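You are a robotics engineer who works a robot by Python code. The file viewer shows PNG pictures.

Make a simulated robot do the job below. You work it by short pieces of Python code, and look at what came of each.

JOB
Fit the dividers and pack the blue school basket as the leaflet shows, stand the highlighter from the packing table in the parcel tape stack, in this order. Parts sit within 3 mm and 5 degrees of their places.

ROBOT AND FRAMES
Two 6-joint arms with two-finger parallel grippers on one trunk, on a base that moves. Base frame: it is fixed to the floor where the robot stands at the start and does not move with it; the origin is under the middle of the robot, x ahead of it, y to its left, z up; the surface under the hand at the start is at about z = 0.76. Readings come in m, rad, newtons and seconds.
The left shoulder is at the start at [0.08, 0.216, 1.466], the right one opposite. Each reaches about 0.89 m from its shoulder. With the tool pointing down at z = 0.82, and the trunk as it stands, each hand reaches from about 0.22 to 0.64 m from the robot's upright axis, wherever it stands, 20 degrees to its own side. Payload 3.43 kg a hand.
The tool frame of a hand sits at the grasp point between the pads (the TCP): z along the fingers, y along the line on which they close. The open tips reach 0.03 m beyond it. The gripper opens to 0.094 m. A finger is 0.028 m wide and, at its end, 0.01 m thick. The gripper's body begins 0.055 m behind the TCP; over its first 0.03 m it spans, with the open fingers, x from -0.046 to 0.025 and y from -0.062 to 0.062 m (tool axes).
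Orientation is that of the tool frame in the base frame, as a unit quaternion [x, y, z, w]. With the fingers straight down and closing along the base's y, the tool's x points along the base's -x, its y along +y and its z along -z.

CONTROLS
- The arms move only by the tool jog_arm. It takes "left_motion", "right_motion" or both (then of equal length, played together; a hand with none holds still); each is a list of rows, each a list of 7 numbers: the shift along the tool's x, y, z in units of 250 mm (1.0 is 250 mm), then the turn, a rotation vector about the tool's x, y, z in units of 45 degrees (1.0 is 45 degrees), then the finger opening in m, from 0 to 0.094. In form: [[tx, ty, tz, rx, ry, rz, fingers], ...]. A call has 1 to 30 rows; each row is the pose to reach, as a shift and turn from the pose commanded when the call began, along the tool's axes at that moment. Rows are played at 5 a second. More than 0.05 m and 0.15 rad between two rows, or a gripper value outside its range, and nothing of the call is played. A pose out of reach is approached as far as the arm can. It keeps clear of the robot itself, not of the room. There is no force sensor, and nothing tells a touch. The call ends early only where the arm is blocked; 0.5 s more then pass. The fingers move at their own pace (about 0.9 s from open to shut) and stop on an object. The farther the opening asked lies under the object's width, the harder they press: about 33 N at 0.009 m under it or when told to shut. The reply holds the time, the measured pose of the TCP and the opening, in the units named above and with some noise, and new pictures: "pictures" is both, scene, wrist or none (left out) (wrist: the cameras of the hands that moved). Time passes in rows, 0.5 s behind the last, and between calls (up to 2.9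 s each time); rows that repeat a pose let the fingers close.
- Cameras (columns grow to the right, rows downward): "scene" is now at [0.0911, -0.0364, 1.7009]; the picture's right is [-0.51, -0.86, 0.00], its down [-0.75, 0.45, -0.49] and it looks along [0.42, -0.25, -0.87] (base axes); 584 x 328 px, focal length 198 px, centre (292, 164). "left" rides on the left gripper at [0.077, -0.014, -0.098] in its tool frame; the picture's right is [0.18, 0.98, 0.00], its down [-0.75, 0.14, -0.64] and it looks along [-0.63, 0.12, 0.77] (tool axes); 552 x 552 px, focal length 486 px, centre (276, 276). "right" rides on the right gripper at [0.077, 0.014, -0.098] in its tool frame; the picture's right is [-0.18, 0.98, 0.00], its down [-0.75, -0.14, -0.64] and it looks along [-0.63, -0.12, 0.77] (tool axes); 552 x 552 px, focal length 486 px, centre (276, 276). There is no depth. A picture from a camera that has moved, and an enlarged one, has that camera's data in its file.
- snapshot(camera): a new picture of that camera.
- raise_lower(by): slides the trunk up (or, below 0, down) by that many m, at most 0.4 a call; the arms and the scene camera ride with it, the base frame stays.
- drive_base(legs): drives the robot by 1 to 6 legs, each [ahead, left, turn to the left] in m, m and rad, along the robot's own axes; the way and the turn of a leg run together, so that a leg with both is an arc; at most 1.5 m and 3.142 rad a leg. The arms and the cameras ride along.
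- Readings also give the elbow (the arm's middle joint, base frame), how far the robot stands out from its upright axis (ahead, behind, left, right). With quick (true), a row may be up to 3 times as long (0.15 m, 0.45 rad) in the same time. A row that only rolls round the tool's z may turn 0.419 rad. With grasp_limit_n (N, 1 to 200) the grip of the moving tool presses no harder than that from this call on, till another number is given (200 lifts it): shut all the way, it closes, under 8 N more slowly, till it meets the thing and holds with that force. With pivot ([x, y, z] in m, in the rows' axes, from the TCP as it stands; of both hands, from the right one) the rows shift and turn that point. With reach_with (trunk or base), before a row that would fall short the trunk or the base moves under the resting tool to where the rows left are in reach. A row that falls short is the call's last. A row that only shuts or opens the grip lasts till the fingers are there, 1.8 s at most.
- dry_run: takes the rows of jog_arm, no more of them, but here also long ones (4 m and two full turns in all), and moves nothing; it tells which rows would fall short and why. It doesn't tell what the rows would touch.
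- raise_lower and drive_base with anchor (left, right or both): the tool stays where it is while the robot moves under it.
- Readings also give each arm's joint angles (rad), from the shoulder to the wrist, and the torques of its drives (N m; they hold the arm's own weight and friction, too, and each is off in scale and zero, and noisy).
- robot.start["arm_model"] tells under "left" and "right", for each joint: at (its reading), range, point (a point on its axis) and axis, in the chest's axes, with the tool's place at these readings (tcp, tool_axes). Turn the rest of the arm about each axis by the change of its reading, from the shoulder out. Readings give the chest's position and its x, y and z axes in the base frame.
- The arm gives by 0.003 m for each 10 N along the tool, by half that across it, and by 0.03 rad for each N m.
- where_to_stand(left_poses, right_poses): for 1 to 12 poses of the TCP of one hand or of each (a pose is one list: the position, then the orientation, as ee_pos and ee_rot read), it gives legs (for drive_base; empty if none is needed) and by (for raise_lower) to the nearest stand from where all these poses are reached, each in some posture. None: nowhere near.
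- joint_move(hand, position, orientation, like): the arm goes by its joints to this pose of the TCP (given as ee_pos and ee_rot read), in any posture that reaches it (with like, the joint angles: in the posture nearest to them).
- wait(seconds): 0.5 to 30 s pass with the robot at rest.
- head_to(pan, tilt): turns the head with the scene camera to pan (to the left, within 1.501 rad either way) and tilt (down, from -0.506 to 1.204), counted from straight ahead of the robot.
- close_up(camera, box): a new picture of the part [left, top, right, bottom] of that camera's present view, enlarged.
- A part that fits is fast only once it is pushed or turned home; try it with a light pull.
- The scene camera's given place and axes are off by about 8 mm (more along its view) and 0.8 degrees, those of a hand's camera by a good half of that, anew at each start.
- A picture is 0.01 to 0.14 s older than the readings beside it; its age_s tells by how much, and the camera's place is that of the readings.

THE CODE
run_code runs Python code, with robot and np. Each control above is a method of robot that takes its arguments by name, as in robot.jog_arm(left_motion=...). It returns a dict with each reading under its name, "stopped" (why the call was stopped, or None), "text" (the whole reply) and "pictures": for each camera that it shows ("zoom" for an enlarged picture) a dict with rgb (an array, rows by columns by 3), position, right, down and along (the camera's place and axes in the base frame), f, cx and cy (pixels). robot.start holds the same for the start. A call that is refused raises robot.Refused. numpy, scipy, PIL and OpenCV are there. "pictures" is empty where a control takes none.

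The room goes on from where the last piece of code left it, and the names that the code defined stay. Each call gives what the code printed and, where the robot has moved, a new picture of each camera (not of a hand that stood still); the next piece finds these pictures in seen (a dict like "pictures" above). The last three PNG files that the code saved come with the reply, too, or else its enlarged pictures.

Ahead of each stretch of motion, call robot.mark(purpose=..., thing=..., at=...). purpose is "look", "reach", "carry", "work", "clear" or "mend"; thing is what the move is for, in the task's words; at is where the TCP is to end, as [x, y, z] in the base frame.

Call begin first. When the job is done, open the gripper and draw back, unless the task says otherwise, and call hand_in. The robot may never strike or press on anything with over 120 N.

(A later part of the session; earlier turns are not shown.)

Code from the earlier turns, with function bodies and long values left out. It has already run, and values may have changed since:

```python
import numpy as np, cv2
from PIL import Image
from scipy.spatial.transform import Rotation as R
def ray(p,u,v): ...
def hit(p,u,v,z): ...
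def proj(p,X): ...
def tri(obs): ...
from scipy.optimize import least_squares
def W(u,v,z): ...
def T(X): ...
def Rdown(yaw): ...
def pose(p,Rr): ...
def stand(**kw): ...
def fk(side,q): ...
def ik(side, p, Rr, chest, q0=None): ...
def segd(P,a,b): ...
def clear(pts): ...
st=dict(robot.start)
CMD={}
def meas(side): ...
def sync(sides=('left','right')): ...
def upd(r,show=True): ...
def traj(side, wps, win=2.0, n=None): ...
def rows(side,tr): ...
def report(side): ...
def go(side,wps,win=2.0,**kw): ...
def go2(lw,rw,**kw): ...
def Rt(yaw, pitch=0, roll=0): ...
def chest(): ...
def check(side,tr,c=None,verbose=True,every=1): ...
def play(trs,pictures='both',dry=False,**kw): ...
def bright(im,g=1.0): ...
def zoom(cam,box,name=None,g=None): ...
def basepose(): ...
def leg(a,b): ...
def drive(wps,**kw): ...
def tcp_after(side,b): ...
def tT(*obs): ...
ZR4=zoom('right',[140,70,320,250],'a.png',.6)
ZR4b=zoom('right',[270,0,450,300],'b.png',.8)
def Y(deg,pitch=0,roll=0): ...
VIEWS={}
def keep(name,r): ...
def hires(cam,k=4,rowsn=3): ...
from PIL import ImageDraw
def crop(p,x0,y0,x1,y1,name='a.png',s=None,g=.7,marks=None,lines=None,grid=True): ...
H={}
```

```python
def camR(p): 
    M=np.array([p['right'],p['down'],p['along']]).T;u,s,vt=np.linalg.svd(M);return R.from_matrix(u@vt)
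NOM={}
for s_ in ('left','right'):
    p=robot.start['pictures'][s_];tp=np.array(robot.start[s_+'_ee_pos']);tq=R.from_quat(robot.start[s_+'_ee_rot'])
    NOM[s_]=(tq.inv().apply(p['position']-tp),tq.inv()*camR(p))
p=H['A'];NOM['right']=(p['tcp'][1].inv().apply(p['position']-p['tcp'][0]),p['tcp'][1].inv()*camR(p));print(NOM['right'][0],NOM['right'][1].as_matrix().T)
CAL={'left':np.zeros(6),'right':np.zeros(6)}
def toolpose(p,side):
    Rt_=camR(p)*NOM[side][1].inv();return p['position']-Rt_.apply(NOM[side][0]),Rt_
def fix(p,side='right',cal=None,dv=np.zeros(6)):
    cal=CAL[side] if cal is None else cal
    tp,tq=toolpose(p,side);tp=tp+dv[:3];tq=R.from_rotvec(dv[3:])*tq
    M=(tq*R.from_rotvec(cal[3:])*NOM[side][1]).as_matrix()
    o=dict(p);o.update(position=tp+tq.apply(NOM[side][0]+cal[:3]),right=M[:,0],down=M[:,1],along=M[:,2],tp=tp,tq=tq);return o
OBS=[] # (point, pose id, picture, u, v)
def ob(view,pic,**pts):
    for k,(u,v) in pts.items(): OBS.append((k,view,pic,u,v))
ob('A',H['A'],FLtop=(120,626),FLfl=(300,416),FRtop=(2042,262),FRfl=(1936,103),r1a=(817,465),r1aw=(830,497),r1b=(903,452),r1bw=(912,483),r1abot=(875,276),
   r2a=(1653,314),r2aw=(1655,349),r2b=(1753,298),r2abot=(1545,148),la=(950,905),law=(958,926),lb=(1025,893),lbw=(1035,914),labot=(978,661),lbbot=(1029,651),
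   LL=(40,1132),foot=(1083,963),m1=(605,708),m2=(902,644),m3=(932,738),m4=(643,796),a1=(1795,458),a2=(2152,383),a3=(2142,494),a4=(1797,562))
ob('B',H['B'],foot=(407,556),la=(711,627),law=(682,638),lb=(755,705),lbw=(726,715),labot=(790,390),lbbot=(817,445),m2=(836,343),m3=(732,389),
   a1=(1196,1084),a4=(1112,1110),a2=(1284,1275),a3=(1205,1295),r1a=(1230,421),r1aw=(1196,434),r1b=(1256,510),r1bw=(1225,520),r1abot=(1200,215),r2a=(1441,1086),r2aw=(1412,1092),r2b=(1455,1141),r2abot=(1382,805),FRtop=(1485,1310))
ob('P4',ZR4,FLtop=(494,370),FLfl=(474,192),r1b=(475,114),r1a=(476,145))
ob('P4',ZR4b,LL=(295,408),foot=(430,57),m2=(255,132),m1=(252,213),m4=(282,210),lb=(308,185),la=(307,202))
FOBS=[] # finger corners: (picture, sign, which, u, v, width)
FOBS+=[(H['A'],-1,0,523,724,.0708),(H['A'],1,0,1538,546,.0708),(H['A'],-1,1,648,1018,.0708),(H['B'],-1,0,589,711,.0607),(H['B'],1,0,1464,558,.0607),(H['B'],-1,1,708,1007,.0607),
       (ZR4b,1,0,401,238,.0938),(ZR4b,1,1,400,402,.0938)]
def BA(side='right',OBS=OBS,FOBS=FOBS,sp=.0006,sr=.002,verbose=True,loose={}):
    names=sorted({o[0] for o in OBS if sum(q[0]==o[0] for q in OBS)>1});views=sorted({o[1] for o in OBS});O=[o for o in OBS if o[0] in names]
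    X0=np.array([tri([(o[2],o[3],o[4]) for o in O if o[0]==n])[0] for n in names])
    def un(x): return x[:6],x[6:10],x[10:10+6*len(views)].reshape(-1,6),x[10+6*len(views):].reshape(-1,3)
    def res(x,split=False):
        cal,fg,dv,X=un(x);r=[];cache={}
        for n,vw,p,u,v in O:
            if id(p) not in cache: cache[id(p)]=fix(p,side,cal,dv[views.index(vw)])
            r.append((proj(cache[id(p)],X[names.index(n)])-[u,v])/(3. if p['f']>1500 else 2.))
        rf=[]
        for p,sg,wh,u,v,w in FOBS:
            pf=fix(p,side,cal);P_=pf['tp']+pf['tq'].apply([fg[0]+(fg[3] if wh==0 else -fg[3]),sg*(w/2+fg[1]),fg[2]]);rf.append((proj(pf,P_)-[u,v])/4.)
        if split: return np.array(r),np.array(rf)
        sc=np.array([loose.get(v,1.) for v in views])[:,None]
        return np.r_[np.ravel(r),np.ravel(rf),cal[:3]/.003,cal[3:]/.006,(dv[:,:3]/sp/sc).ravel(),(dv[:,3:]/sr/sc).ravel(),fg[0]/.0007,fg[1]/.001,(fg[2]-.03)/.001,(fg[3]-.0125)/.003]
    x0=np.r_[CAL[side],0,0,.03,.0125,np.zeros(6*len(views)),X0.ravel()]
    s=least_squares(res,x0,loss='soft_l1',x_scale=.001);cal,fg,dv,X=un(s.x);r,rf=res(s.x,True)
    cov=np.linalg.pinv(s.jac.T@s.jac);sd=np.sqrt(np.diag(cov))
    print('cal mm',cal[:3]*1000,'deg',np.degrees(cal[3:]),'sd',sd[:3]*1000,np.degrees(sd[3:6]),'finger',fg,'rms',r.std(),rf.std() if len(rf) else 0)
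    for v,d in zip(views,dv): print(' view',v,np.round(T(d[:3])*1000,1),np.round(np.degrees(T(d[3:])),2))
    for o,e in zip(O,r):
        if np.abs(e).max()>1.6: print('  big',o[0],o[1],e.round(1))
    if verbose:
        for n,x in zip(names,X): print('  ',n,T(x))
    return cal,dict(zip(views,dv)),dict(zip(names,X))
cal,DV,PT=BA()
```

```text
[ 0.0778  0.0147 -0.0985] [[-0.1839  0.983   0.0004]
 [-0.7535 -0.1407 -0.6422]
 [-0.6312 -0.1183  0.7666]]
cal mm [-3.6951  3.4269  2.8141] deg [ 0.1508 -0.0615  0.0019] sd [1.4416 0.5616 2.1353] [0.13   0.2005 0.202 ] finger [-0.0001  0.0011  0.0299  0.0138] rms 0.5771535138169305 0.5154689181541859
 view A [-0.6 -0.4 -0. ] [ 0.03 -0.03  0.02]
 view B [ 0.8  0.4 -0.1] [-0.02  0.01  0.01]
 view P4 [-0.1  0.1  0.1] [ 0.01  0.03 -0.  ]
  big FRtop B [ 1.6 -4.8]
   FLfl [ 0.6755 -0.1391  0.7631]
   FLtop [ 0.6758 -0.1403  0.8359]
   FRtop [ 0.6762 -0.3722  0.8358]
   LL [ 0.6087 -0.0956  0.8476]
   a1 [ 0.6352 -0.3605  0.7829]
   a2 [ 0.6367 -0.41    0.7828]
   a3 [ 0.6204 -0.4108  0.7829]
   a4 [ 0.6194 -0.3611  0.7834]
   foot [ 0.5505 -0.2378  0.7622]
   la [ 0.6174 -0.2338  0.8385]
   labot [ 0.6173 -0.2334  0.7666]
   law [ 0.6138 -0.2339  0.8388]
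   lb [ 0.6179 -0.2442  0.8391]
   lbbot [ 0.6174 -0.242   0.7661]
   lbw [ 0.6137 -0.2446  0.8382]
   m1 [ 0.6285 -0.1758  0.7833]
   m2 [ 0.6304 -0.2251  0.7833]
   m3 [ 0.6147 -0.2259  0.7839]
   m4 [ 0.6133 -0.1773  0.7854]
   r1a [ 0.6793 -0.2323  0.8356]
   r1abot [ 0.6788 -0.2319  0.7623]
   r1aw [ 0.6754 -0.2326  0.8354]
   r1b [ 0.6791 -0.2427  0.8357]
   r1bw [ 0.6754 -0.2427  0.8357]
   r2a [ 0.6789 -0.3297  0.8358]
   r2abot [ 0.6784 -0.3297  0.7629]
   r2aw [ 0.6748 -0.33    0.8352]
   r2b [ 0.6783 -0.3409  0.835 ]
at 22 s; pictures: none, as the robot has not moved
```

```python
CAL['right']=cal
FA=fix(H['A'],dv=DV['A']);FB=fix(H['B'],dv=DV['B']);F4=fix(ZR4,dv=DV['P4']);F4b=fix(ZR4b,dv=DV['P4'])
def hT(p,u,v,z): return T(hit(p,u,v,z))
for zz in (.8466,.8476):
  print(zz)
  print('B rib face',hT(FB,262,0,zz),hT(FB,1030,1275,zz),'back',hT(FB,218,0,zz),hT(FB,1010,1280,zz))
  print('A rib face',hT(FA,40,1132,zz),hT(FA,650,1017,zz),hT(FA,1548,853,zz),'back',hT(FA,48,1148,zz),hT(FA,648,1040,zz),hT(FA,1548,878,zz))
  print('P4',hT(F4b,295,408,zz),hT(F4b,300,408,zz),hT(F4b,350,0,zz),hT(F4b,363,0,zz))
print('near slot tips',hT(FB,2131,1172,.8357),hT(FB,2200,1156,.8357),'bottoms',hT(FB,1975,889,.763),hT(FB,2009,879,.763))
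print('far slot tips',hT(F4,154,394,.8357),hT(F4,194,391,.8357),'bottoms',hT(F4,165,212,.763),hT(F4,183,211,.763))
print('BL inner top',hT(F4,72,408,.8357),'floor',hT(F4,80,229,.763),'BR floor',hT(FB,1100+872/.8,681/.8,.763))
crop(H['B'],1900,830,2208,1260,'a.png');crop(ZR4,120,180,240,420,'b.png',g=.5);crop(H['B'],940,1150,1140,1400,'c.png')
```

```text
0.8466
B rib face [ 0.6108 -0.1634  0.8466] [ 0.617  -0.3349  0.8466] back [ 0.6071 -0.1621  0.8466] [ 0.6139 -0.3349  0.8466]
A rib face [ 0.6082 -0.0949  0.8466] [ 0.6121 -0.1899  0.8466] [ 0.6163 -0.3135  0.8466] back [ 0.6051 -0.0944  0.8466] [ 0.6083 -0.1883  0.8466] [ 0.6124 -0.3134  0.8466]
P4 [ 0.6075 -0.0925  0.8466] [ 0.6047 -0.0921  0.8466] [ 0.6169 -0.3265  0.8466] [ 0.6127 -0.326   0.8466]
0.8476
B rib face [ 0.6112 -0.1634  0.8476] [ 0.6174 -0.334   0.8476] back [ 0.6076 -0.1621  0.8476] [ 0.6143 -0.334   0.8476]
A rib face [ 0.6089 -0.0958  0.8476] [ 0.6128 -0.1903  0.8476] [ 0.617  -0.3134  0.8476] back [ 0.6058 -0.0953  0.8476] [ 0.609  -0.1887  0.8476] [ 0.6131 -0.3132  0.8476]
P4 [ 0.6079 -0.0941  0.8476] [ 0.6051 -0.0936  0.8476] [ 0.6172 -0.3272  0.8476] [ 0.6131 -0.3267  0.8476]
near slot tips [ 0.7672 -0.3782  0.8357] [ 0.7764 -0.3782  0.8357] bottoms [ 0.7695 -0.3798  0.763 ] [ 0.7751 -0.3797  0.763 ]
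far slot tips [ 0.7792 -0.1439  0.8357] [ 0.767  -0.1435  0.8357] bottoms [ 0.7764 -0.1435  0.763 ] [ 0.7705 -0.1432  0.763 ]
BL inner top [ 0.8051 -0.1407  0.8357] floor [ 0.8053 -0.1395  0.763 ] BR floor [ 0.8039 -0.3841  0.763 ]
at 22 s; pictures: a.png, b.png, c.png
```

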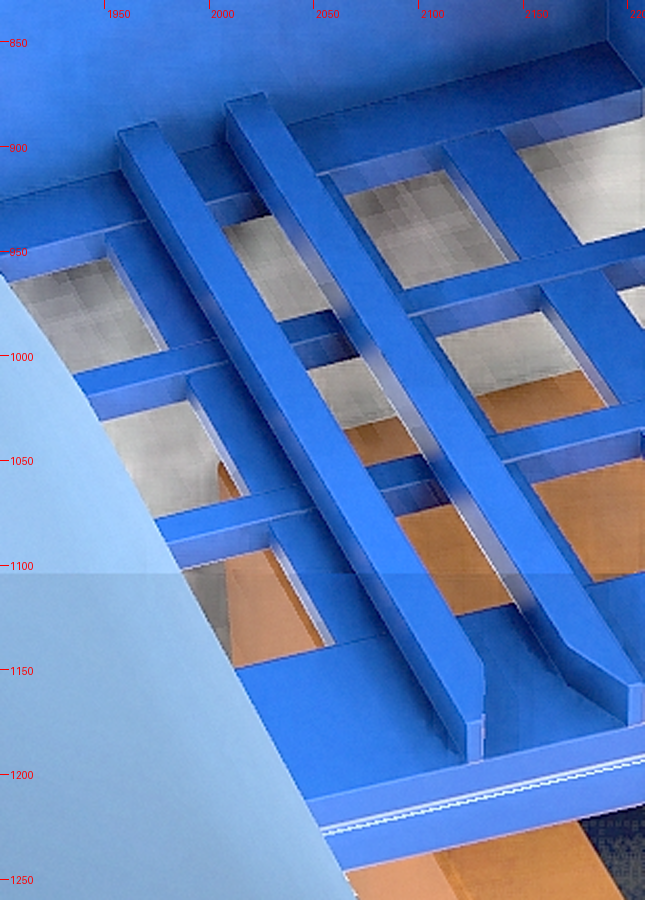

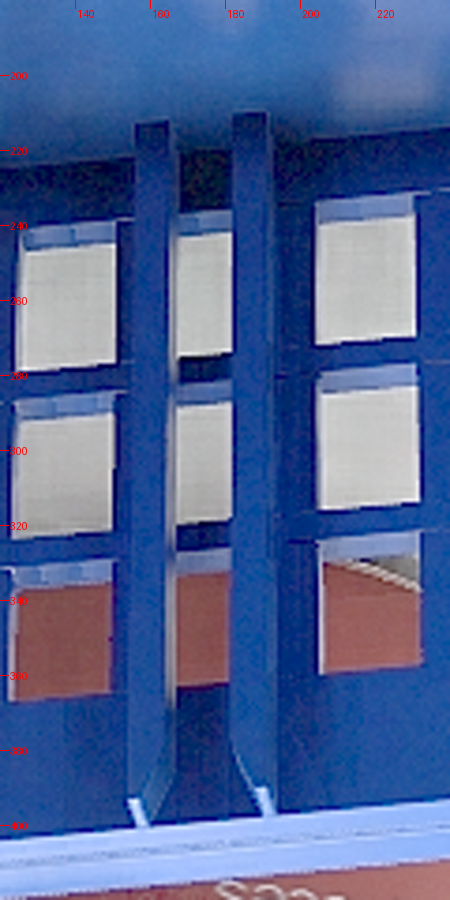

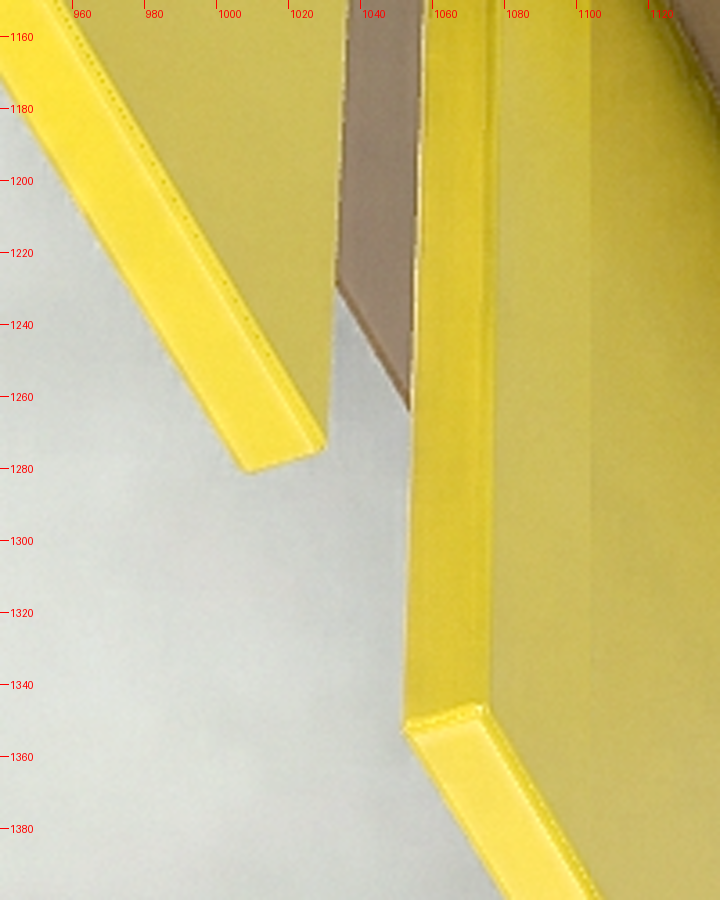

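```python
OBS[:]=[o for o in OBS if not(o[0]=='FRtop' and o[1]=='B')]
r=keep('C',go('right',[(W(.6115,-.209,.915),Y(272.06),.034,.025),(W(.6115,-.209,.89),None,.03,.02)]))
H['C']=hires('right')
FC=fix(H['C'])
def PW(p,pts): return proj(p,np.array([W(*q) for q in pts]))
crop(H['C'],300,0,1900,1600,'a.png',s=.65,marks=proj(FC,np.array(list(PT.values()))),lines=[PW(FC,[(.6174,-.334,.8472),(.6112,-.1634,.8472)]),PW(FC,[(.6139,-.334,.8472),(.6074,-.1634,.8472)])])
```

```text
t 23.8 stopped None base [0.2147, -0.913, 1.326] chest z 1.4647
right T [ 0.6115 -0.209   0.889 ] err mm [ 0. -0. -1.] rot err deg [-0.13 -0.19 -0.32] w 0.031 q [-0.131, 0.372, 0.0, 1.169, -0.003, -1.545, -2.927]
at 24 s; pictures: scene, right, a.png
```

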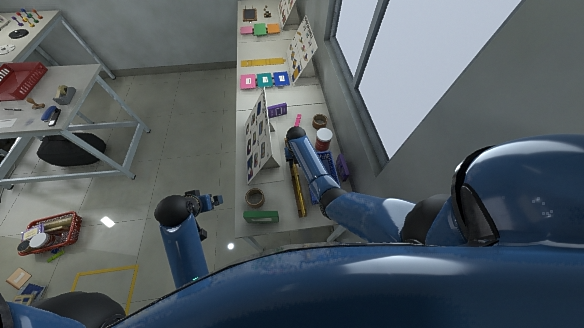

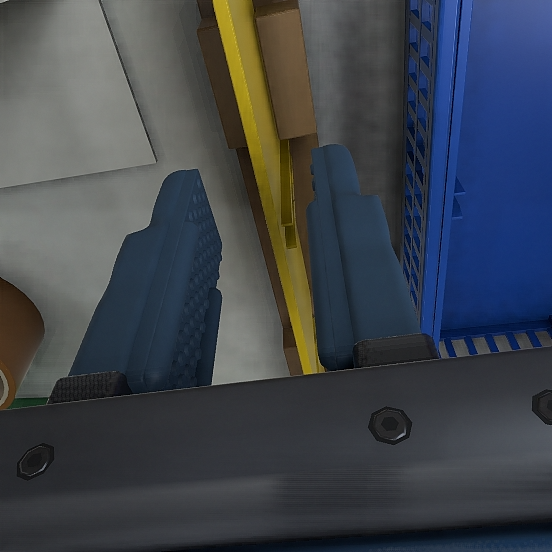

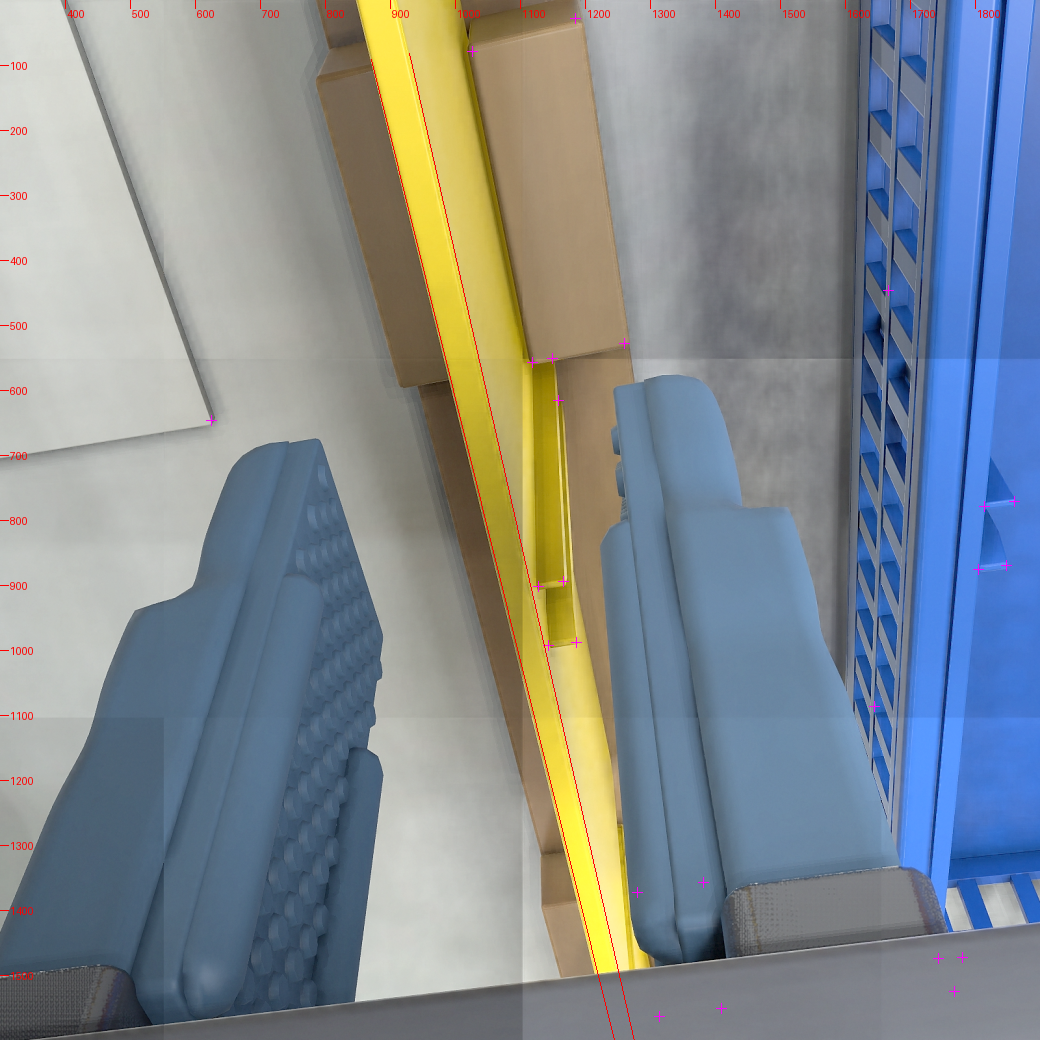

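```python
def grip(side,w,n=1,pictures='both',**kw):
    p,q=CMD[side];return play({side:[(p,q,w)]*n},pictures=pictures,**kw)
tr=traj('right',[(W(.6116,-.209,.850),Y(272.2),.022,.016)])
p,q,_=tr[-1]
r=keep('D',play({'right':tr+[(p,q,0.0)]*2}))
H['D']=hires('right');FD=fix(H['D'])
crop(H['D'],300,0,1900,1600,'a.png',s=.65,marks=proj(FD,np.array(list(PT.values()))))
```

```text
t 26.0 stopped None base [0.2147, -0.913, 1.326] chest z 1.4647
right T [ 0.6114 -0.2077  0.8508] err mm [-0.2  1.3  0.8] rot err deg [-0.13 -0.19 -0.46] w 0.0035 q [-0.129, 0.407, 0.0, 0.991, -0.003, -1.401, -2.93]
at 26 s; pictures: scene, right, a.png
```

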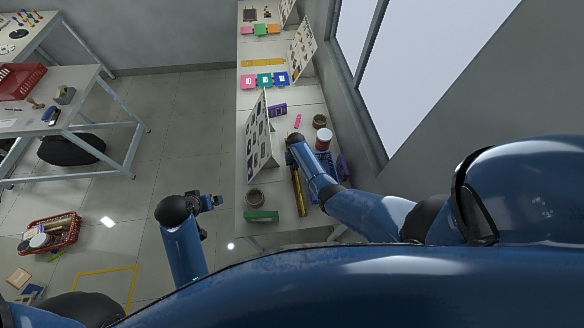

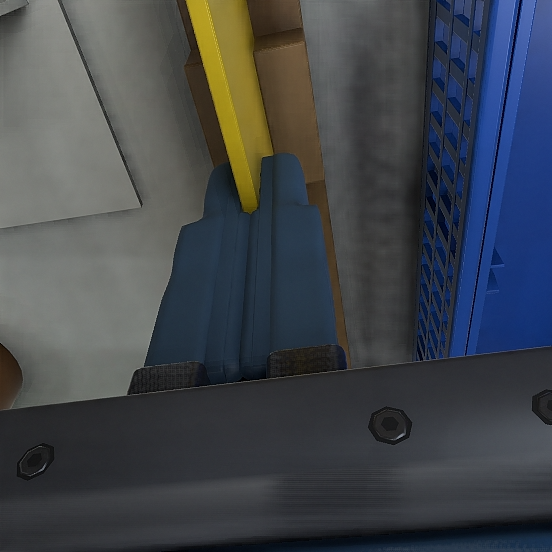

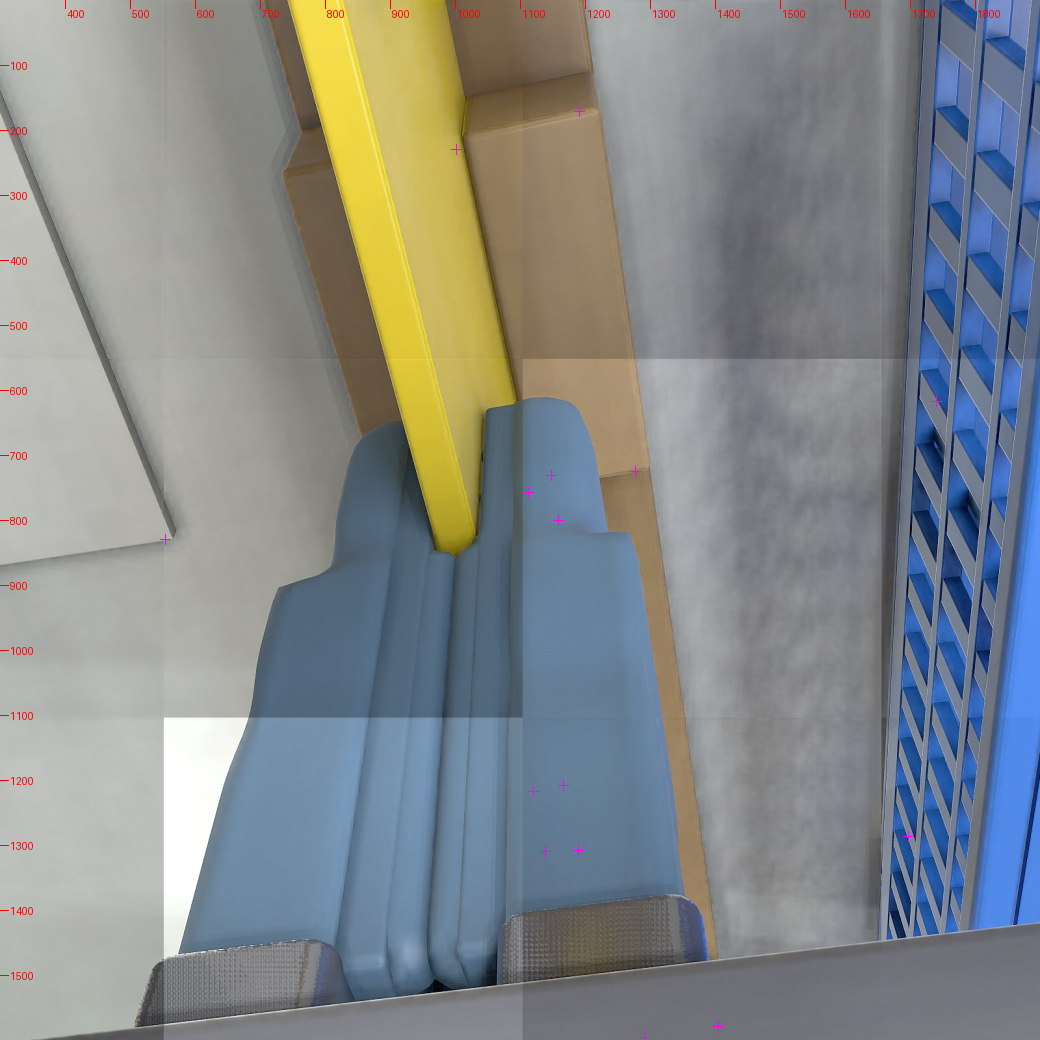

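```python
for k,v in VIEWS.items():
    s=v['st'];print(k,s['left_ee_pos'],s['left_ee_rot'],s['left_joint angles'],s['chest position'],s['chest axes'][0],s['chest axes'][2])
def patches(items,name='a.png',half=30,s=4,g=.6,cols=5):
    ims=[]
    for lab,p,u,v in items:
        h=half if p['f']>1500 else half
        im=np.pad(p['rgb'],((h+2,h+2),(h+2,h+2),(0,0)),mode='edge')
        M=np.array([[1/s,0,u-h+(h+2)-.5+.5/s],[0,1/s,v-h+(h+2)-.5+.5/s]])
        c=cv2.warpAffine(im,M,(2*h*s,2*h*s),flags=cv2.INTER_CUBIC|cv2.WARP_INVERSE_MAP).astype(float)
        lo,hi=np.percentile(c.max(2),[0.5,99.8]);lo*=.6;c=(np.clip((c-lo)/(hi-lo+1e-6),0,1)**g*255).astype(np.uint8)
        I=Image.fromarray(c);d=ImageDraw.Draw(I);m=h*s
        for k in range(-h//10*10,h+1,10):
            d.line([(m+k*s,0),(m+k*s,5)],fill=(255,0,0));d.line([(0,m+k*s),(5,m+k*s)],fill=(255,0,0))
        for a,b in (((m-14,m),(m-4,m)),((m+4,m),(m+14,m)),((m,m-14),(m,m-4)),((m,m+4),(m,m+14))): d.line([a,b],fill=(255,0,0))
        d.text((8,8),'%s %.0f,%.0f'%(lab,u,v),fill=(255,0,0));ims.append(I)
    w=2*half*s;rw=(len(ims)+cols-1)//cols;O=Image.new('RGB',(w*min(cols,len(ims)),w*rw))
    for i,I in enumerate(ims): O.paste(I,((i%cols)*w,(i//cols)*w))
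    O.save(name)
def pp(F,names): return [(n,F,*proj(F,PT[n])) for n in names]
patches(pp(FC,['foot','m1','m2','m3','m4','la','law','lb','lbw','r1a','r1aw','r1b','r1bw'])+pp(FD,['foot','m1','m2','m4','r1a','r1b','r1aw']),'a.png')
patches([(o[0],o[2],o[3],o[4]) for o in OBS if o[1]=='A'],'b.png',half=25,cols=6)
patches([(o[0],o[2],o[3],o[4]) for o in OBS if o[1]!='A'],'c.png',half=25,cols=6)
```

```text
A [0.0937, -0.4925, 1.0602] [-0.603, 0.77, 0.127, 0.165] [0.019, -0.298, 0.0, 2.436, 0.009, -1.719, -0.014] [0.2155, -0.9154, 1.4647] [0.241, 0.9705, -0.0001] [0.0, 0.0001, 1.0]
B [0.0938, -0.4924, 1.0602] [-0.603, 0.77, 0.128, 0.165] [0.019, -0.298, 0.0, 2.436, 0.01, -1.719, -0.014] [0.2156, -0.9154, 1.4647] [0.241, 0.9705, -0.0002] [0.0001, 0.0001, 1.0]
C [0.0938, -0.4924, 1.0602] [-0.603, 0.77, 0.127, 0.165] [0.019, -0.298, 0.0, 2.436, 0.009, -1.719, -0.014] [0.2156, -0.9153, 1.4647] [0.241, 0.9705, -0.0002] [0.0, 0.0002, 1.0]
D [0.0936, -0.4925, 1.0602] [-0.603, 0.77, 0.127, 0.165] [0.019, -0.298, 0.0, 2.436, 0.01, -1.717, -0.014] [0.2154, -0.9155, 1.4647] [0.2409, 0.9705, 0.0] [-0.0001, 0.0, 1.0]
at 26 s; pictures: a.png, b.png, c.png
```

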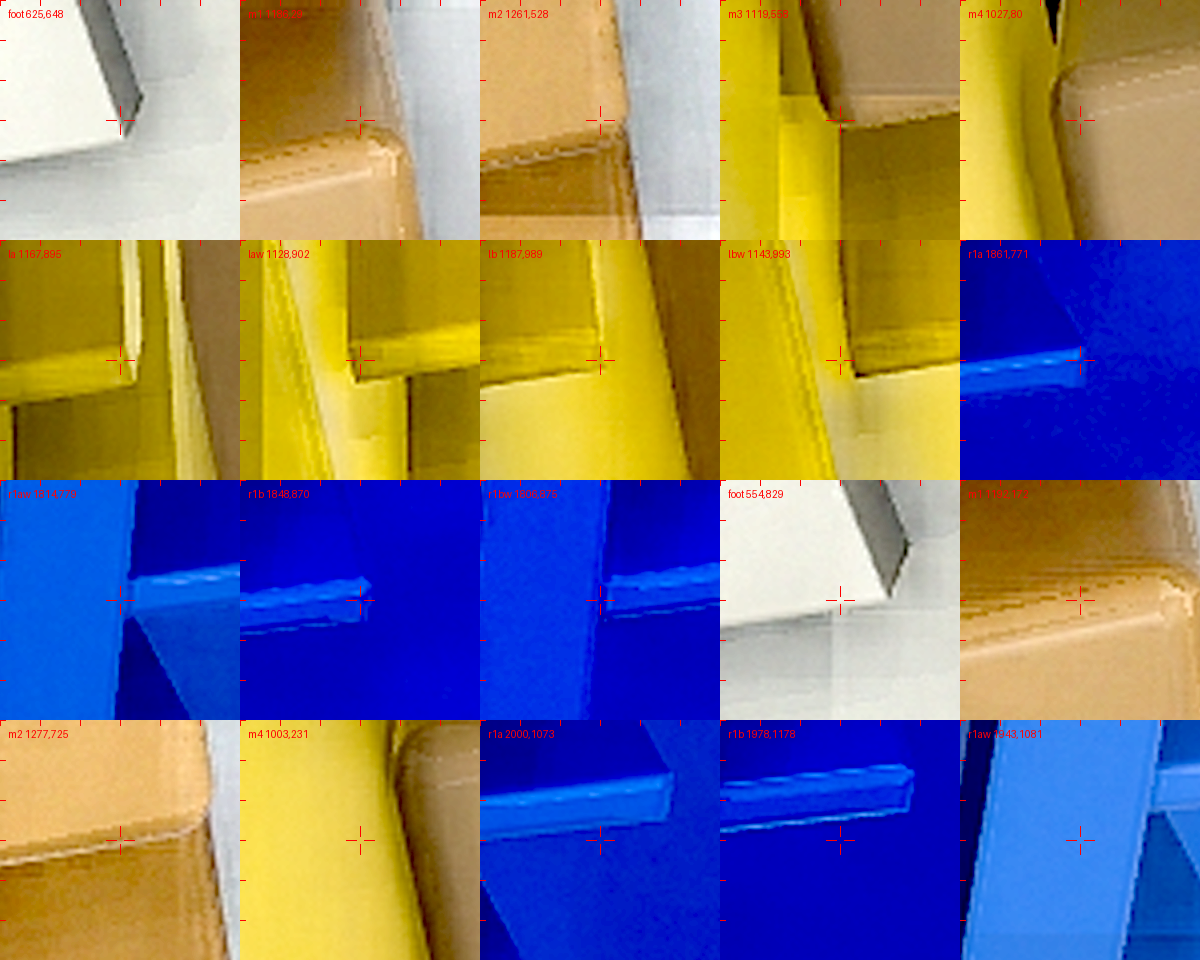

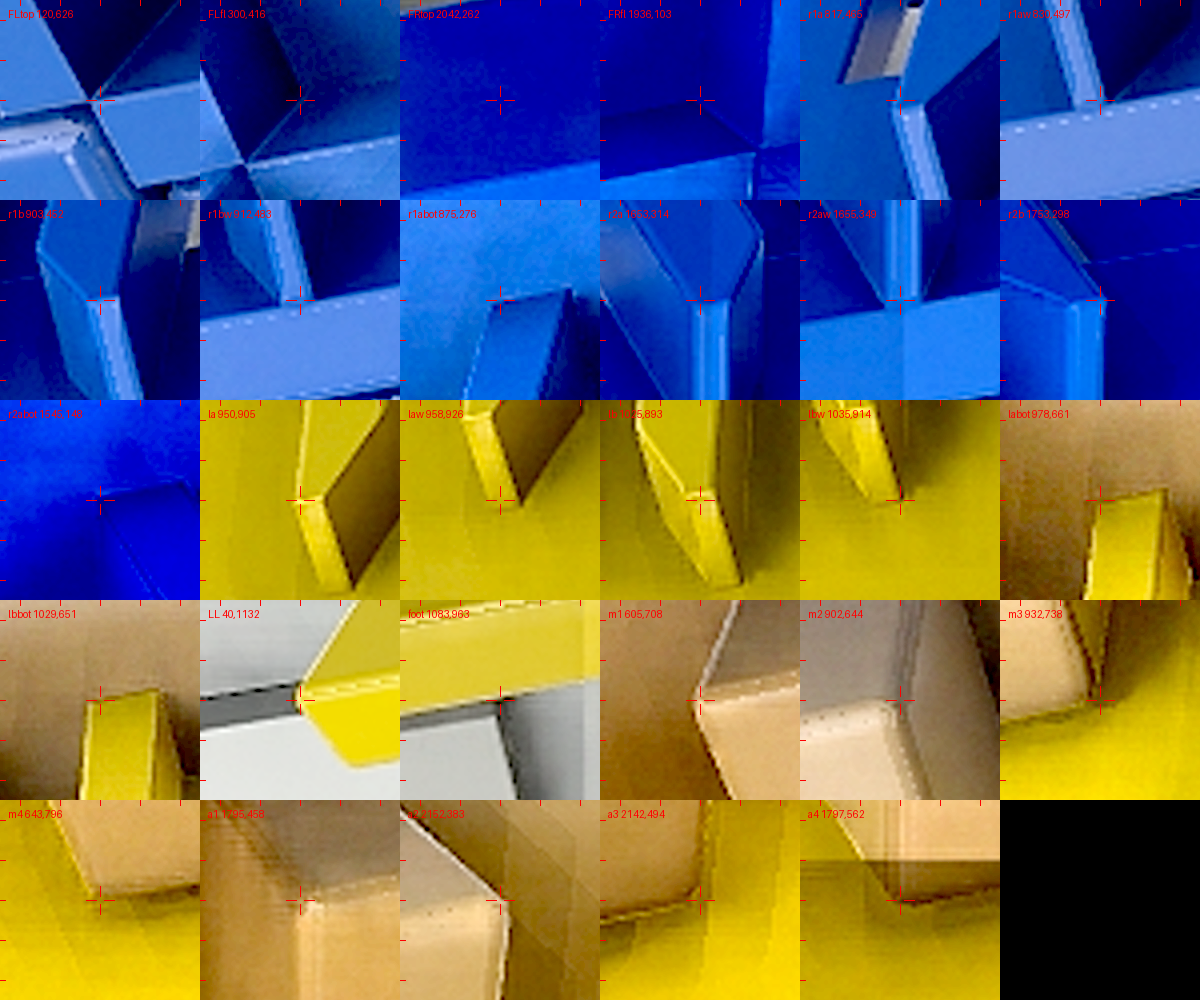

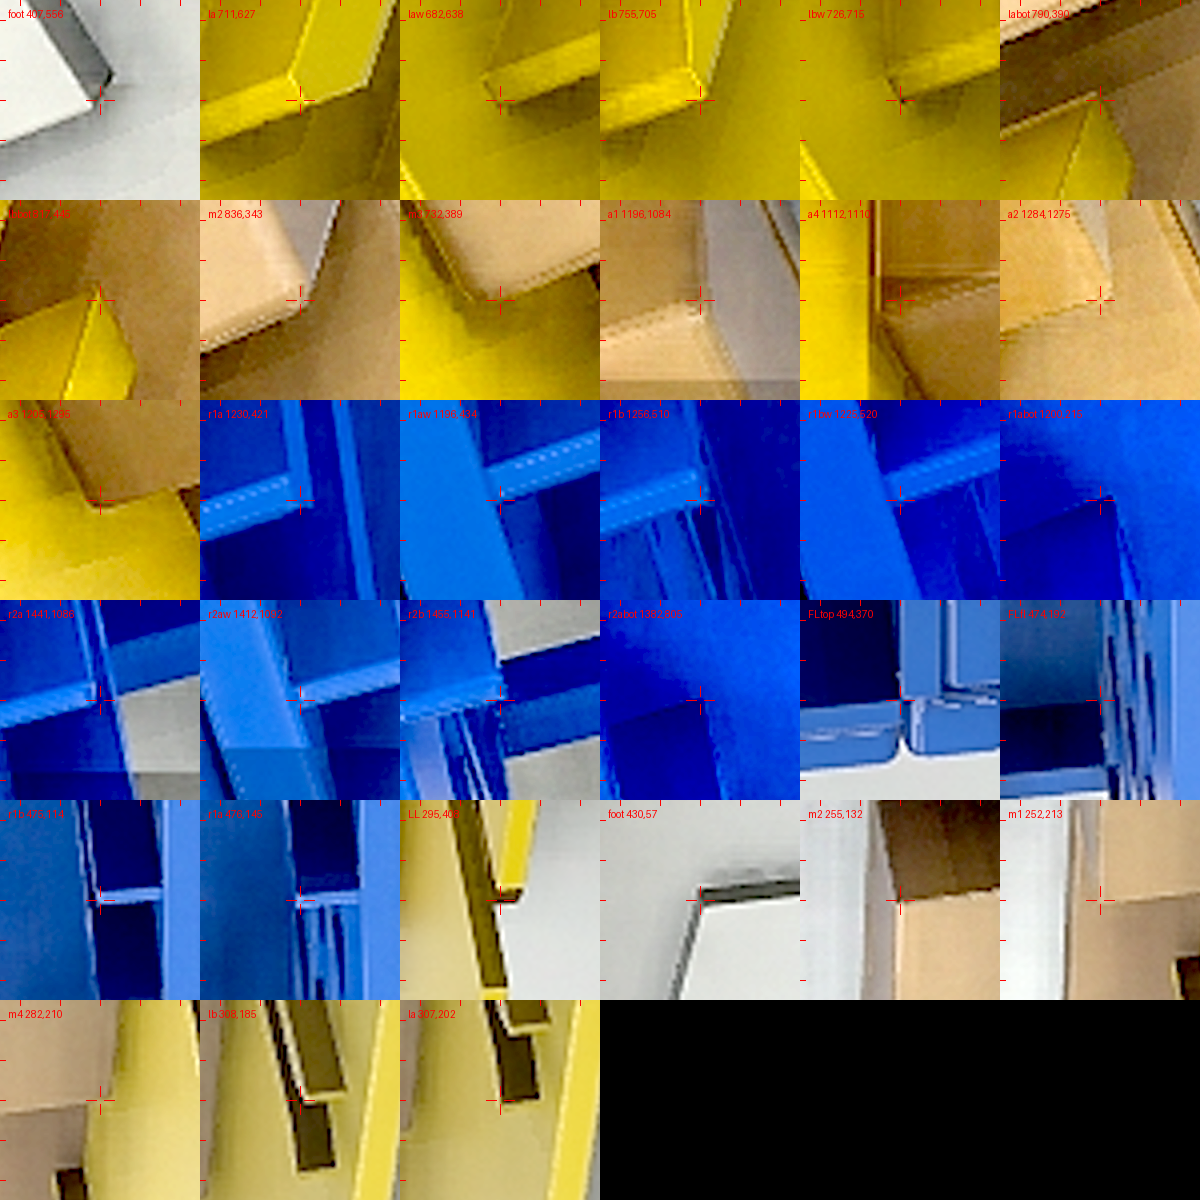

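```python
OBS.clear()
ob('A',H['A'],FLtop=(117,626),FLfl=(300,416),FRtop=(2142,262),r1a=(819.5,466),r1aw=(826.5,498),r1b=(903.7,451),r1bw=(911.3,483.8),r1abot=(874.3,276.8),
   r2a=(1655.5,314.5),r2aw=(1655.8,350),r2b=(1749.8,298.8),r2abot=(1545,148),la=(953,904.3),law=(960.5,927.3),lb=(1025,891.3),lbw=(1032,914.8),labot=(976,662),lbbot=(1026,652),
   LL=(39,1132),foot=(1082.3,967.3),m1=(605,709),m2=(900,646),a1=(1797,459),a2=(2151,384))
ob('B',H['B'],foot=(405.3,557.5),la=(710.3,624.5),law=(680,636.3),lb=(754,700.8),lbw=(724.8,713),labot=(788,388.8),lbbot=(816.8,441.8),m2=(836,343),
   a1=(1195,1087),a2=(1286,1273),r1a=(1227.8,418),r1aw=(1194,430.3),r1b=(1255.8,506.3),r1bw=(1223.3,518),r1abot=(1203.3,214.3),r2a=(1440,1084.3),r2aw=(1411.3,1092),r2b=(1455.5,1138),r2abot=(1380.8,805.5),FRtop=(1494,1339))
ob('P4',ZR4,FLtop=(494,370),FLfl=(474,192),r1b=(474.5,113.3),r1a=(475.3,145))
ob('P4',ZR4b,LL=(295.8,405.5),foot=(430.5,58.8),m2=(255,132),m1=(252,213),lb=(310,183.8),la=(308,202))
ob('C',H['C'],foot=(626.3,652.3),la=(1169.5,895.8),law=(1126.3,902.8),lb=(1187.3,987),lbw=(1146.3,993),r1a=(1861.5,772.3),r1aw=(1817,777.8),r1b=(1849.8,869.3),r1bw=(1808,874.5),m1=(1193,36),m2=(1266,529))
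ob('D',H['D'],foot=(566.5,828.3),r1a=(2017.5,1061.8),r1b=(1995.8,1165),r1aw=(1962.3,1067.3),m1=(1215,171),m2=(1297,719))
FOBS+=[(H['C'],-1,0,791,675,.031),(H['C'],1,0,1245,594,.031),(H['C'],-1,1,888,977,.031),(H['D'],1,0,1048,628,.0035)]
cal,DV,PT=BA(sp=.0008,sr=.0025)
CAL['right']=cal
for k in 'ABCD':
    F=fix(H[k],dv=DV[k]);c=VIEWS[k]['cmd']['right'];print(k,'true-cmd',np.round(T(F['tp']-c[0])*1000,1),np.round(np.degrees(T((F['tq']*c[1].inv()).as_rotvec())),2),'cam-derived minus ee reading',np.round(T(toolpose(H[k],'right')[0]-H[k]['tcp'][0])*1000,1),np.round(np.degrees(T((toolpose(H[k],'right')[1]*H[k]['tcp'][1].inv()).as_rotvec())),2))
```

```text
cal mm [-3.9614  3.1409  3.605 ] deg [ 0.0916 -0.0566  0.0154] sd [0.9525 0.4532 1.274 ] [0.1276 0.1816 0.1836] finger [0.0003 0.0008 0.0297 0.0136] rms 0.15094318619452118 0.5433278792116194
 view A [-0.2 -0.4 -0.1] [ 0.02 -0.02  0.05]
 view B [ 1.   0.3 -0. ] [-0.02 -0.04 -0.02]
 view C [ 0.2  0.2 -0.2] [-0.01  0.    0.02]
 view D [-1.  -0.2  0.5] [-0.    0.02 -0.01]
 view P4 [ 0.   0.1 -0.1] [-0.01 -0.01 -0.03]
   FLfl [ 0.6757 -0.1395  0.7628]
   FLtop [ 0.6761 -0.1399  0.835 ]
   FRtop [ 0.6747 -0.3829  0.8345]
   LL [ 0.6078 -0.0941  0.8449]
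   a1 [ 0.6354 -0.3606  0.7829]
   a2 [ 0.6372 -0.4094  0.7828]
   foot [ 0.5511 -0.2377  0.763 ]
   la [ 0.6176 -0.2339  0.8376]
   labot [ 0.6177 -0.2332  0.7665]
   law [ 0.6137 -0.234   0.8377]
   lb [ 0.618  -0.2442  0.8379]
   lbbot [ 0.618  -0.2416  0.7662]
   lbw [ 0.6141 -0.2443  0.8379]
   m1 [ 0.6291 -0.1763  0.7836]
   m2 [ 0.631  -0.225   0.7835]
   r1a [ 0.6794 -0.2323  0.8349]
   r1abot [ 0.6794 -0.232   0.763 ]
   r1aw [ 0.6755 -0.2323  0.8349]
   r1b [ 0.6793 -0.2427  0.8349]
   r1bw [ 0.6755 -0.2426  0.835 ]
   r2a [ 0.6789 -0.3299  0.8348]
   r2abot [ 0.6786 -0.3297  0.7627]
   r2aw [ 0.6749 -0.3299  0.8348]
   r2b [ 0.6787 -0.3403  0.8347]
A true-cmd [-2.2 -0.2  0.1] [ 0.16 -0.12 -0.14] cam-derived minus ee reading [0. 0. 0.] [-0. -0. -0.]
B true-cmd [-0.8 -0.2  0.1] [-0.14  0.09 -0.27] cam-derived minus ee reading [-1.8 -0.1 -0.4] [ 0.15 -0.09 -0.05]
C true-cmd [-0.1 -0.7 -0.5] [-0.17 -0.28 -0.29] cam-derived minus ee reading [-0.3 -0.9  0.6] [-0.03 -0.1   0.02]
D true-cmd [-0.1  0.8  1. ] [-0.11 -0.18 -0.37] cam-derived minus ee reading [ 1.1 -0.3 -0.3] [ 0.02 -0.02  0.11]
at 26 s; pictures: none, as the robot has not moved
```

```python
def rel(p,s,side='right'):
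    tp=np.array(s[side+'_ee_pos']);tq=R.from_quat(s[side+'_ee_rot'])
    return np.round(tq.inv().apply(p['position']-tp)*1000,2),np.round(np.degrees((tq.inv()*camR(p)*NOM[side][1].inv()).as_rotvec()),2)
print('start',rel(robot.start['pictures']['right'],robot.start))
for k in 'ABCD':
    v=VIEWS[k];print(k,'reply',rel(v['pics']['right'],v['st']),'mosaic',rel(H[k],v['st']))
    s=v['st'];pf,Rf,_=fk('right',s['right_joint angles']);Rc=np.array(s['chest axes']).T
    print('   fk-cmd',np.round(T(Rc@pf+s['chest position']-v['cmd']['right'][0])*1000,1),np.round(np.degrees(T((R.from_matrix(Rc@Rf)*v['cmd']['right'][1].inv()).as_rotvec())),2))
p=robot.snapshot(camera='right')['pictures']['right'];print('now',rel(p,st))
```

```text
start (array([ 76.31,  15.1 , -97.15]), array([-0.02,  0.01, -0.02]))
A reply (array([ 77.76,  14.67, -98.51]), array([0., 0., 0.])) mosaic (array([ 77.76,  14.67, -98.51]), array([0., 0., 0.]))
   fk-cmd [-1.2 -1.7  0.3] [ 0.19 -0.1  -0.14]
B reply (array([ 77.12,  12.82, -98.34]), array([-0.06,  0.16,  0.05])) mosaic (array([ 77.12,  12.82, -98.34]), array([-0.06,  0.16,  0.05]))
   fk-cmd [-0.6 -0.8  0.1] [-0.13  0.09 -0.24]
C reply (array([ 76.96,  14.18, -99.13]), array([-0.09, -0.03, -0.02])) mosaic (array([ 76.96,  14.18, -99.13]), array([-0.09, -0.03, -0.02]))
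   fk-cmd [-0.1 -1.2 -0.7] [-0.18 -0.23 -0.25]
D reply (array([ 77.44,  15.6 , -98.23]), array([-0.02,  0.02, -0.11])) mosaic (array([ 77.44,  15.6 , -98.23]), array([-0.02,  0.02, -0.11]))
   fk-cmd [0.1 0.5 0.9] [-0.11 -0.22 -0.31]
now (array([ 77.44,  15.6 , -98.23]), array([-0.02,  0.02, -0.11]))
at 26 s; pictures: none, as the robot has not moved
```

```python
NOM['right']=(np.array([.0771,.0144,-.0983]),NOM['right'][1]*R.from_rotvec(NOM['right'][1].inv().apply(np.radians([-.04,.03,-.02]))))
NOM['left']=(np.array([.0771,-.0144,-.0983]),NOM['left'][1])
def fkpose(side,s=None):
    s=st if s is None else s
    pf,Rf,_=fk(side,s[side+'_joint angles']);Rc=np.array(s['chest axes']).T;u_,_,vt=np.linalg.svd(Rc);Rc=u_@vt
    u_,_,vt=np.linalg.svd(Rf);return Rc@pf+s['chest position'],R.from_matrix(Rc@u_@vt)
def campose(p,side):
    Rt_=camR(p)*NOM[side][1].inv();return p['position']-Rt_.apply(NOM[side][0]),Rt_
def fuse(side,s=None,p=None):
    s=st if s is None else s
    L=[fkpose(side,s),(np.array(s[side+'_ee_pos']),R.from_quat(s[side+'_ee_rot']))];w=[.45,.275]
    if p is not None: L.append(campose(p,side));w.append(.275)
    w=np.array(w)/sum(w);return sum(a*l[0] for a,l in zip(w,L)),R.concatenate([l[1] for l in L]).mean(w)
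def toolpose(p,side): return p['fused'] if 'fused' in p else campose(p,side)
for k in 'ABCD': H[k]['fused']=fuse('right',VIEWS[k]['st'],H[k])
_hires=hires
def hires(cam,k=4,rowsn=3):
    p=_hires(cam,k,rowsn);p['fused']=fuse(cam,st,p);return p
cal,DV,PT=BA(sp=.0005,sr=.001,loose={'P4':2.})
CAL['right']=cal
FA=fix(H['A'],dv=DV['A']);FB=fix(H['B'],dv=DV['B']);F4=fix(ZR4,dv=DV['P4']);F4b=fix(ZR4b,dv=DV['P4']);FD=fix(H['D'],dv=DV['D']);FC=fix(H['C'],dv=DV['C'])
zt=T(PT['r1a'])[2];zf=T(PT['r1abot'])[2]
print('near slot tips',hT(FB,2127,1174,zt),hT(FB,2203,1157,zt),'wall',hT(FB,2127,1193,zt),hT(FB,2203,1176,zt),'bottoms',hT(FB,1975,888,zf),hT(FB,2008,879,zf))
print('far slot tips',hT(F4,156,393,zt),hT(F4,190.5,389.5,zt),'wall',hT(F4,157.5,400,zt),hT(F4,192,397,zt),'bottoms',hT(F4,165,212,zf),hT(F4,182,210.5,zf))
for zz in (.845,.846,.847):
  print(zz,'B',hT(FB,262,0,zz),hT(FB,1030,1275,zz),hT(FB,1008,1281,zz),'A',hT(FA,39,1132,zz),hT(FA,650,1017,zz),'P4',hT(F4b,295.8,405.5,zz))
print('bottom corners',hT(FA,240,836,.7663),hT(FA,228,848,.768),hT(FB,1043,935,.7663))
print('D tcp',T(FD['tp']),np.degrees(T((FD['tq']*Y(272).inv()).as_rotvec())))
crop(H['A'],180,790,330,940,'a.png');crop(H['B'],980,870,1130,1060,'b.png')
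```

```text
cal mm [-3.4776  3.3832  3.3062] deg [ 0.115  -0.0525  0.0575] sd [0.8352 0.41   1.2708] [0.1085 0.1553 0.1732] finger [0.0003 0.0007 0.0297 0.0136] rms 0.14963300169227128 0.5447806834327089
 view A [-0.1 -0.1 -0. ] [0.01 0.   0.01]
 view B [ 0.2  0.2 -0. ] [ 0.   -0.01 -0.01]
 view C [ 0.2 -0.1  0.1] [-0. -0.  0.]
 view D [-0.4 -0.1  0.1] [-0.    0.01  0.  ]
 view P4 [ 0.2 -0.1 -0.3] [-0.02 -0.01 -0.02]
   FLfl [ 0.676  -0.1395  0.7619]
   FLtop [ 0.6762 -0.1399  0.8343]
   FRtop [ 0.6748 -0.3838  0.8341]
   LL [ 0.6078 -0.0939  0.8443]
   a1 [ 0.6355 -0.3614  0.7823]
   a2 [ 0.6373 -0.4103  0.7823]
   foot [ 0.5509 -0.238   0.7623]
   la [ 0.6176 -0.2343  0.8371]
   labot [ 0.6177 -0.2336  0.7658]
   law [ 0.6137 -0.2344  0.8373]
   lb [ 0.618  -0.2446  0.8374]
   lbbot [ 0.618  -0.242   0.7655]
   lbw [ 0.6141 -0.2447  0.8375]
   m1 [ 0.6292 -0.1765  0.7829]
   m2 [ 0.6311 -0.2254  0.7828]
   r1a [ 0.6796 -0.2327  0.8344]
   r1abot [ 0.6796 -0.2324  0.7622]
   r1aw [ 0.6757 -0.2327  0.8344]
   r1b [ 0.6795 -0.2431  0.8344]
   r1bw [ 0.6757 -0.243   0.8345]
   r2a [ 0.6791 -0.3306  0.8344]
   r2abot [ 0.6788 -0.3304  0.7619]
   r2aw [ 0.6751 -0.3306  0.8344]
   r2b [ 0.6789 -0.3411  0.8342]
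near slot tips [ 0.7674 -0.3799  0.8344] [ 0.7775 -0.3801  0.8344] wall [ 0.7673 -0.3838  0.8344] [ 0.7776 -0.3839  0.8344] bottoms [ 0.7701 -0.3804  0.7622] [ 0.7755 -0.3804  0.7622]
far slot tips [ 0.779  -0.1445  0.8344] [ 0.7685 -0.1446  0.8344] wall [ 0.7793 -0.141   0.8344] [ 0.7687 -0.1408  0.8344] bottoms [ 0.7767 -0.1444  0.7622] [ 0.7712 -0.1443  0.7622]
0.845 B [ 0.6109 -0.1639  0.845 ] [ 0.6169 -0.3363  0.845 ] [ 0.6135 -0.3363  0.845 ] A [ 0.6083 -0.0945  0.845 ] [ 0.6121 -0.19    0.845 ] P4 [ 0.6078 -0.0945  0.845 ]
0.846 B [ 0.6113 -0.1638  0.846 ] [ 0.6173 -0.3353  0.846 ] [ 0.614  -0.3354  0.846 ] A [ 0.609  -0.0954  0.846 ] [ 0.6128 -0.1904  0.846 ] P4 [ 0.6081 -0.0961  0.846 ]
0.847 B [ 0.6117 -0.1638  0.847 ] [ 0.6177 -0.3344  0.847 ] [ 0.6144 -0.3345  0.847 ] A [ 0.6098 -0.0963  0.847 ] [ 0.6135 -0.1908  0.847 ] P4 [ 0.6084 -0.0976  0.847 ]
bottom corners [ 0.6093 -0.0975  0.7663] [ 0.6082 -0.0953  0.768 ] [ 0.6179 -0.3331  0.7663]
D tcp [ 0.6116 -0.208   0.8509] [-0.1244 -0.1918 -0.1685]
at 26 s; pictures: a.png, b.png
```

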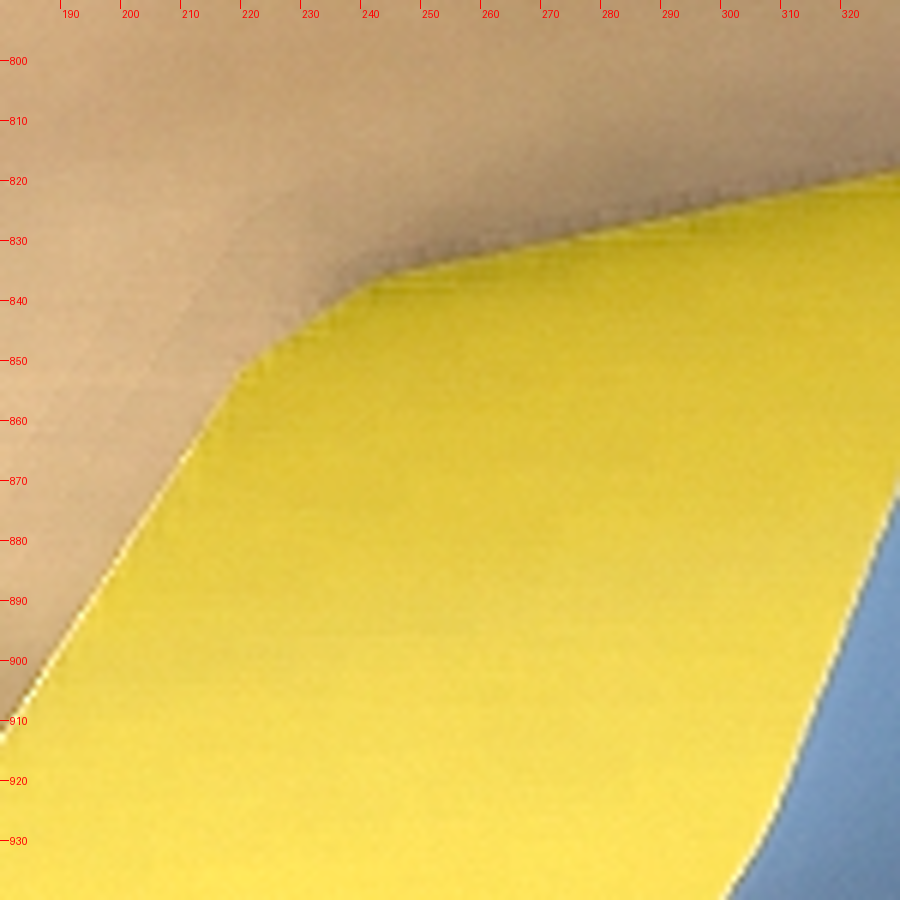

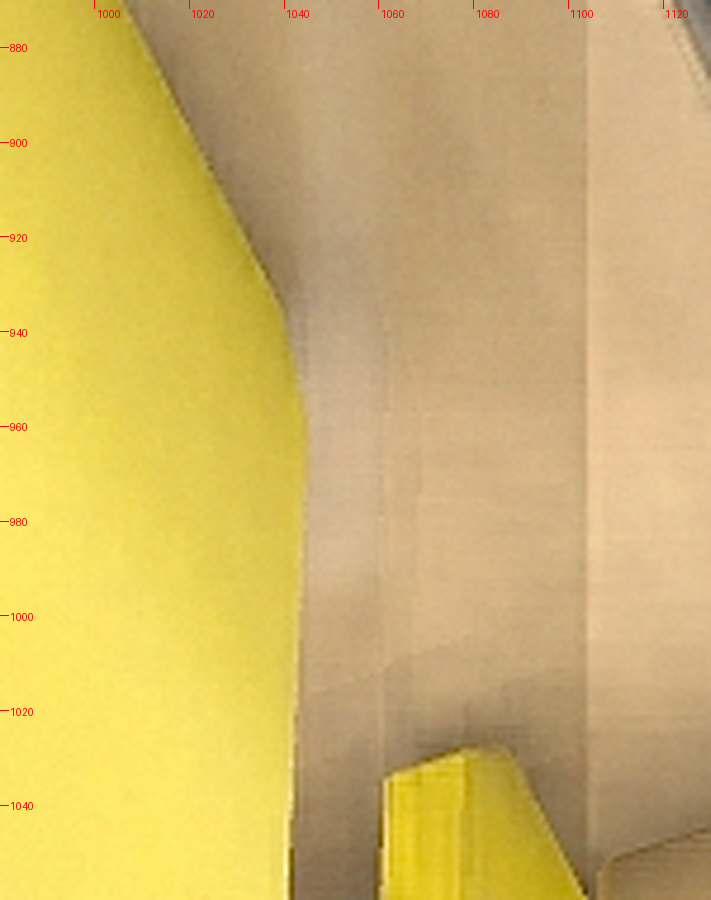

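```python
SLOT=np.array([.7731,-.2694]);YS=89.69
robot.mark(purpose='carry',thing='long divider',at=[float(x) for x in W(*SLOT,.8474)])
w=[(W(.6116,-.209,.945),None,None,.026),(W(.70,-.24,.968),Y(181),None,.03,.148),(W(*SLOT,.95),Y(YS),None,.03,.148),(W(*SLOT,.928),None,None,.014)]
print(len(traj('right',w)))
r=keep('E',go('right',w))
H['E']=hires('right');FE=fix(H['E'])
print('fused',T(FE['tp']),np.degrees(T((FE['tq']*Y(YS).inv()).as_rotvec())))
def tl(F,pts): return proj(F,np.array([F['tp']+F['tq'].apply(q) for q in pts]))
crop(H['E'],0,0,2208,1656,'a.png',s=.55,marks=proj(FE,np.array(list(PT.values()))),lines=[tl(FE,[(.06,s*.002,.006),(0,s*.002,.006)]) for s in(-1,1)])
ZS=zoom('scene',[290,135,360,215],'b.png',.8)
```

```text
29
29 rows; DRY: right hand would fall short: row 27 (row 27: joint 6 at its end (1 is at the shoulder); short by 0.005 m and 3.386 rad; another posture of the arm reaches the last pose; with reach_with the robot looks for a place from which the rows are in reach)
right rows 29 ik err 0.0 mm, joint margin 0.07, arm axis-leaflet 0.112 qmin [-0.13  0.15  0.    1.03  0.   -1.84 -2.94] qmax [ 0.23  0.4   0.    1.66  0.   -1.42 -0.11]
Traceback (most recent call last):
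  File "code36", line 6, in <module>
    r=keep('E',go('right',w))
               ~~^^^^^^^^^^^
  File "code14", line 53, in go
    def go(side,wps,win=2.0,**kw): return play({side:traj(side,wps,win)},**kw)
                                          ~~~~^^^^^^^^^^^^^^^^^^^^^^^^^^^^^^^^
  File "code16", line 22, in play
    raise RuntimeError('not in reach')
RuntimeError: not in reach
at 26 s; pictures: scene
```

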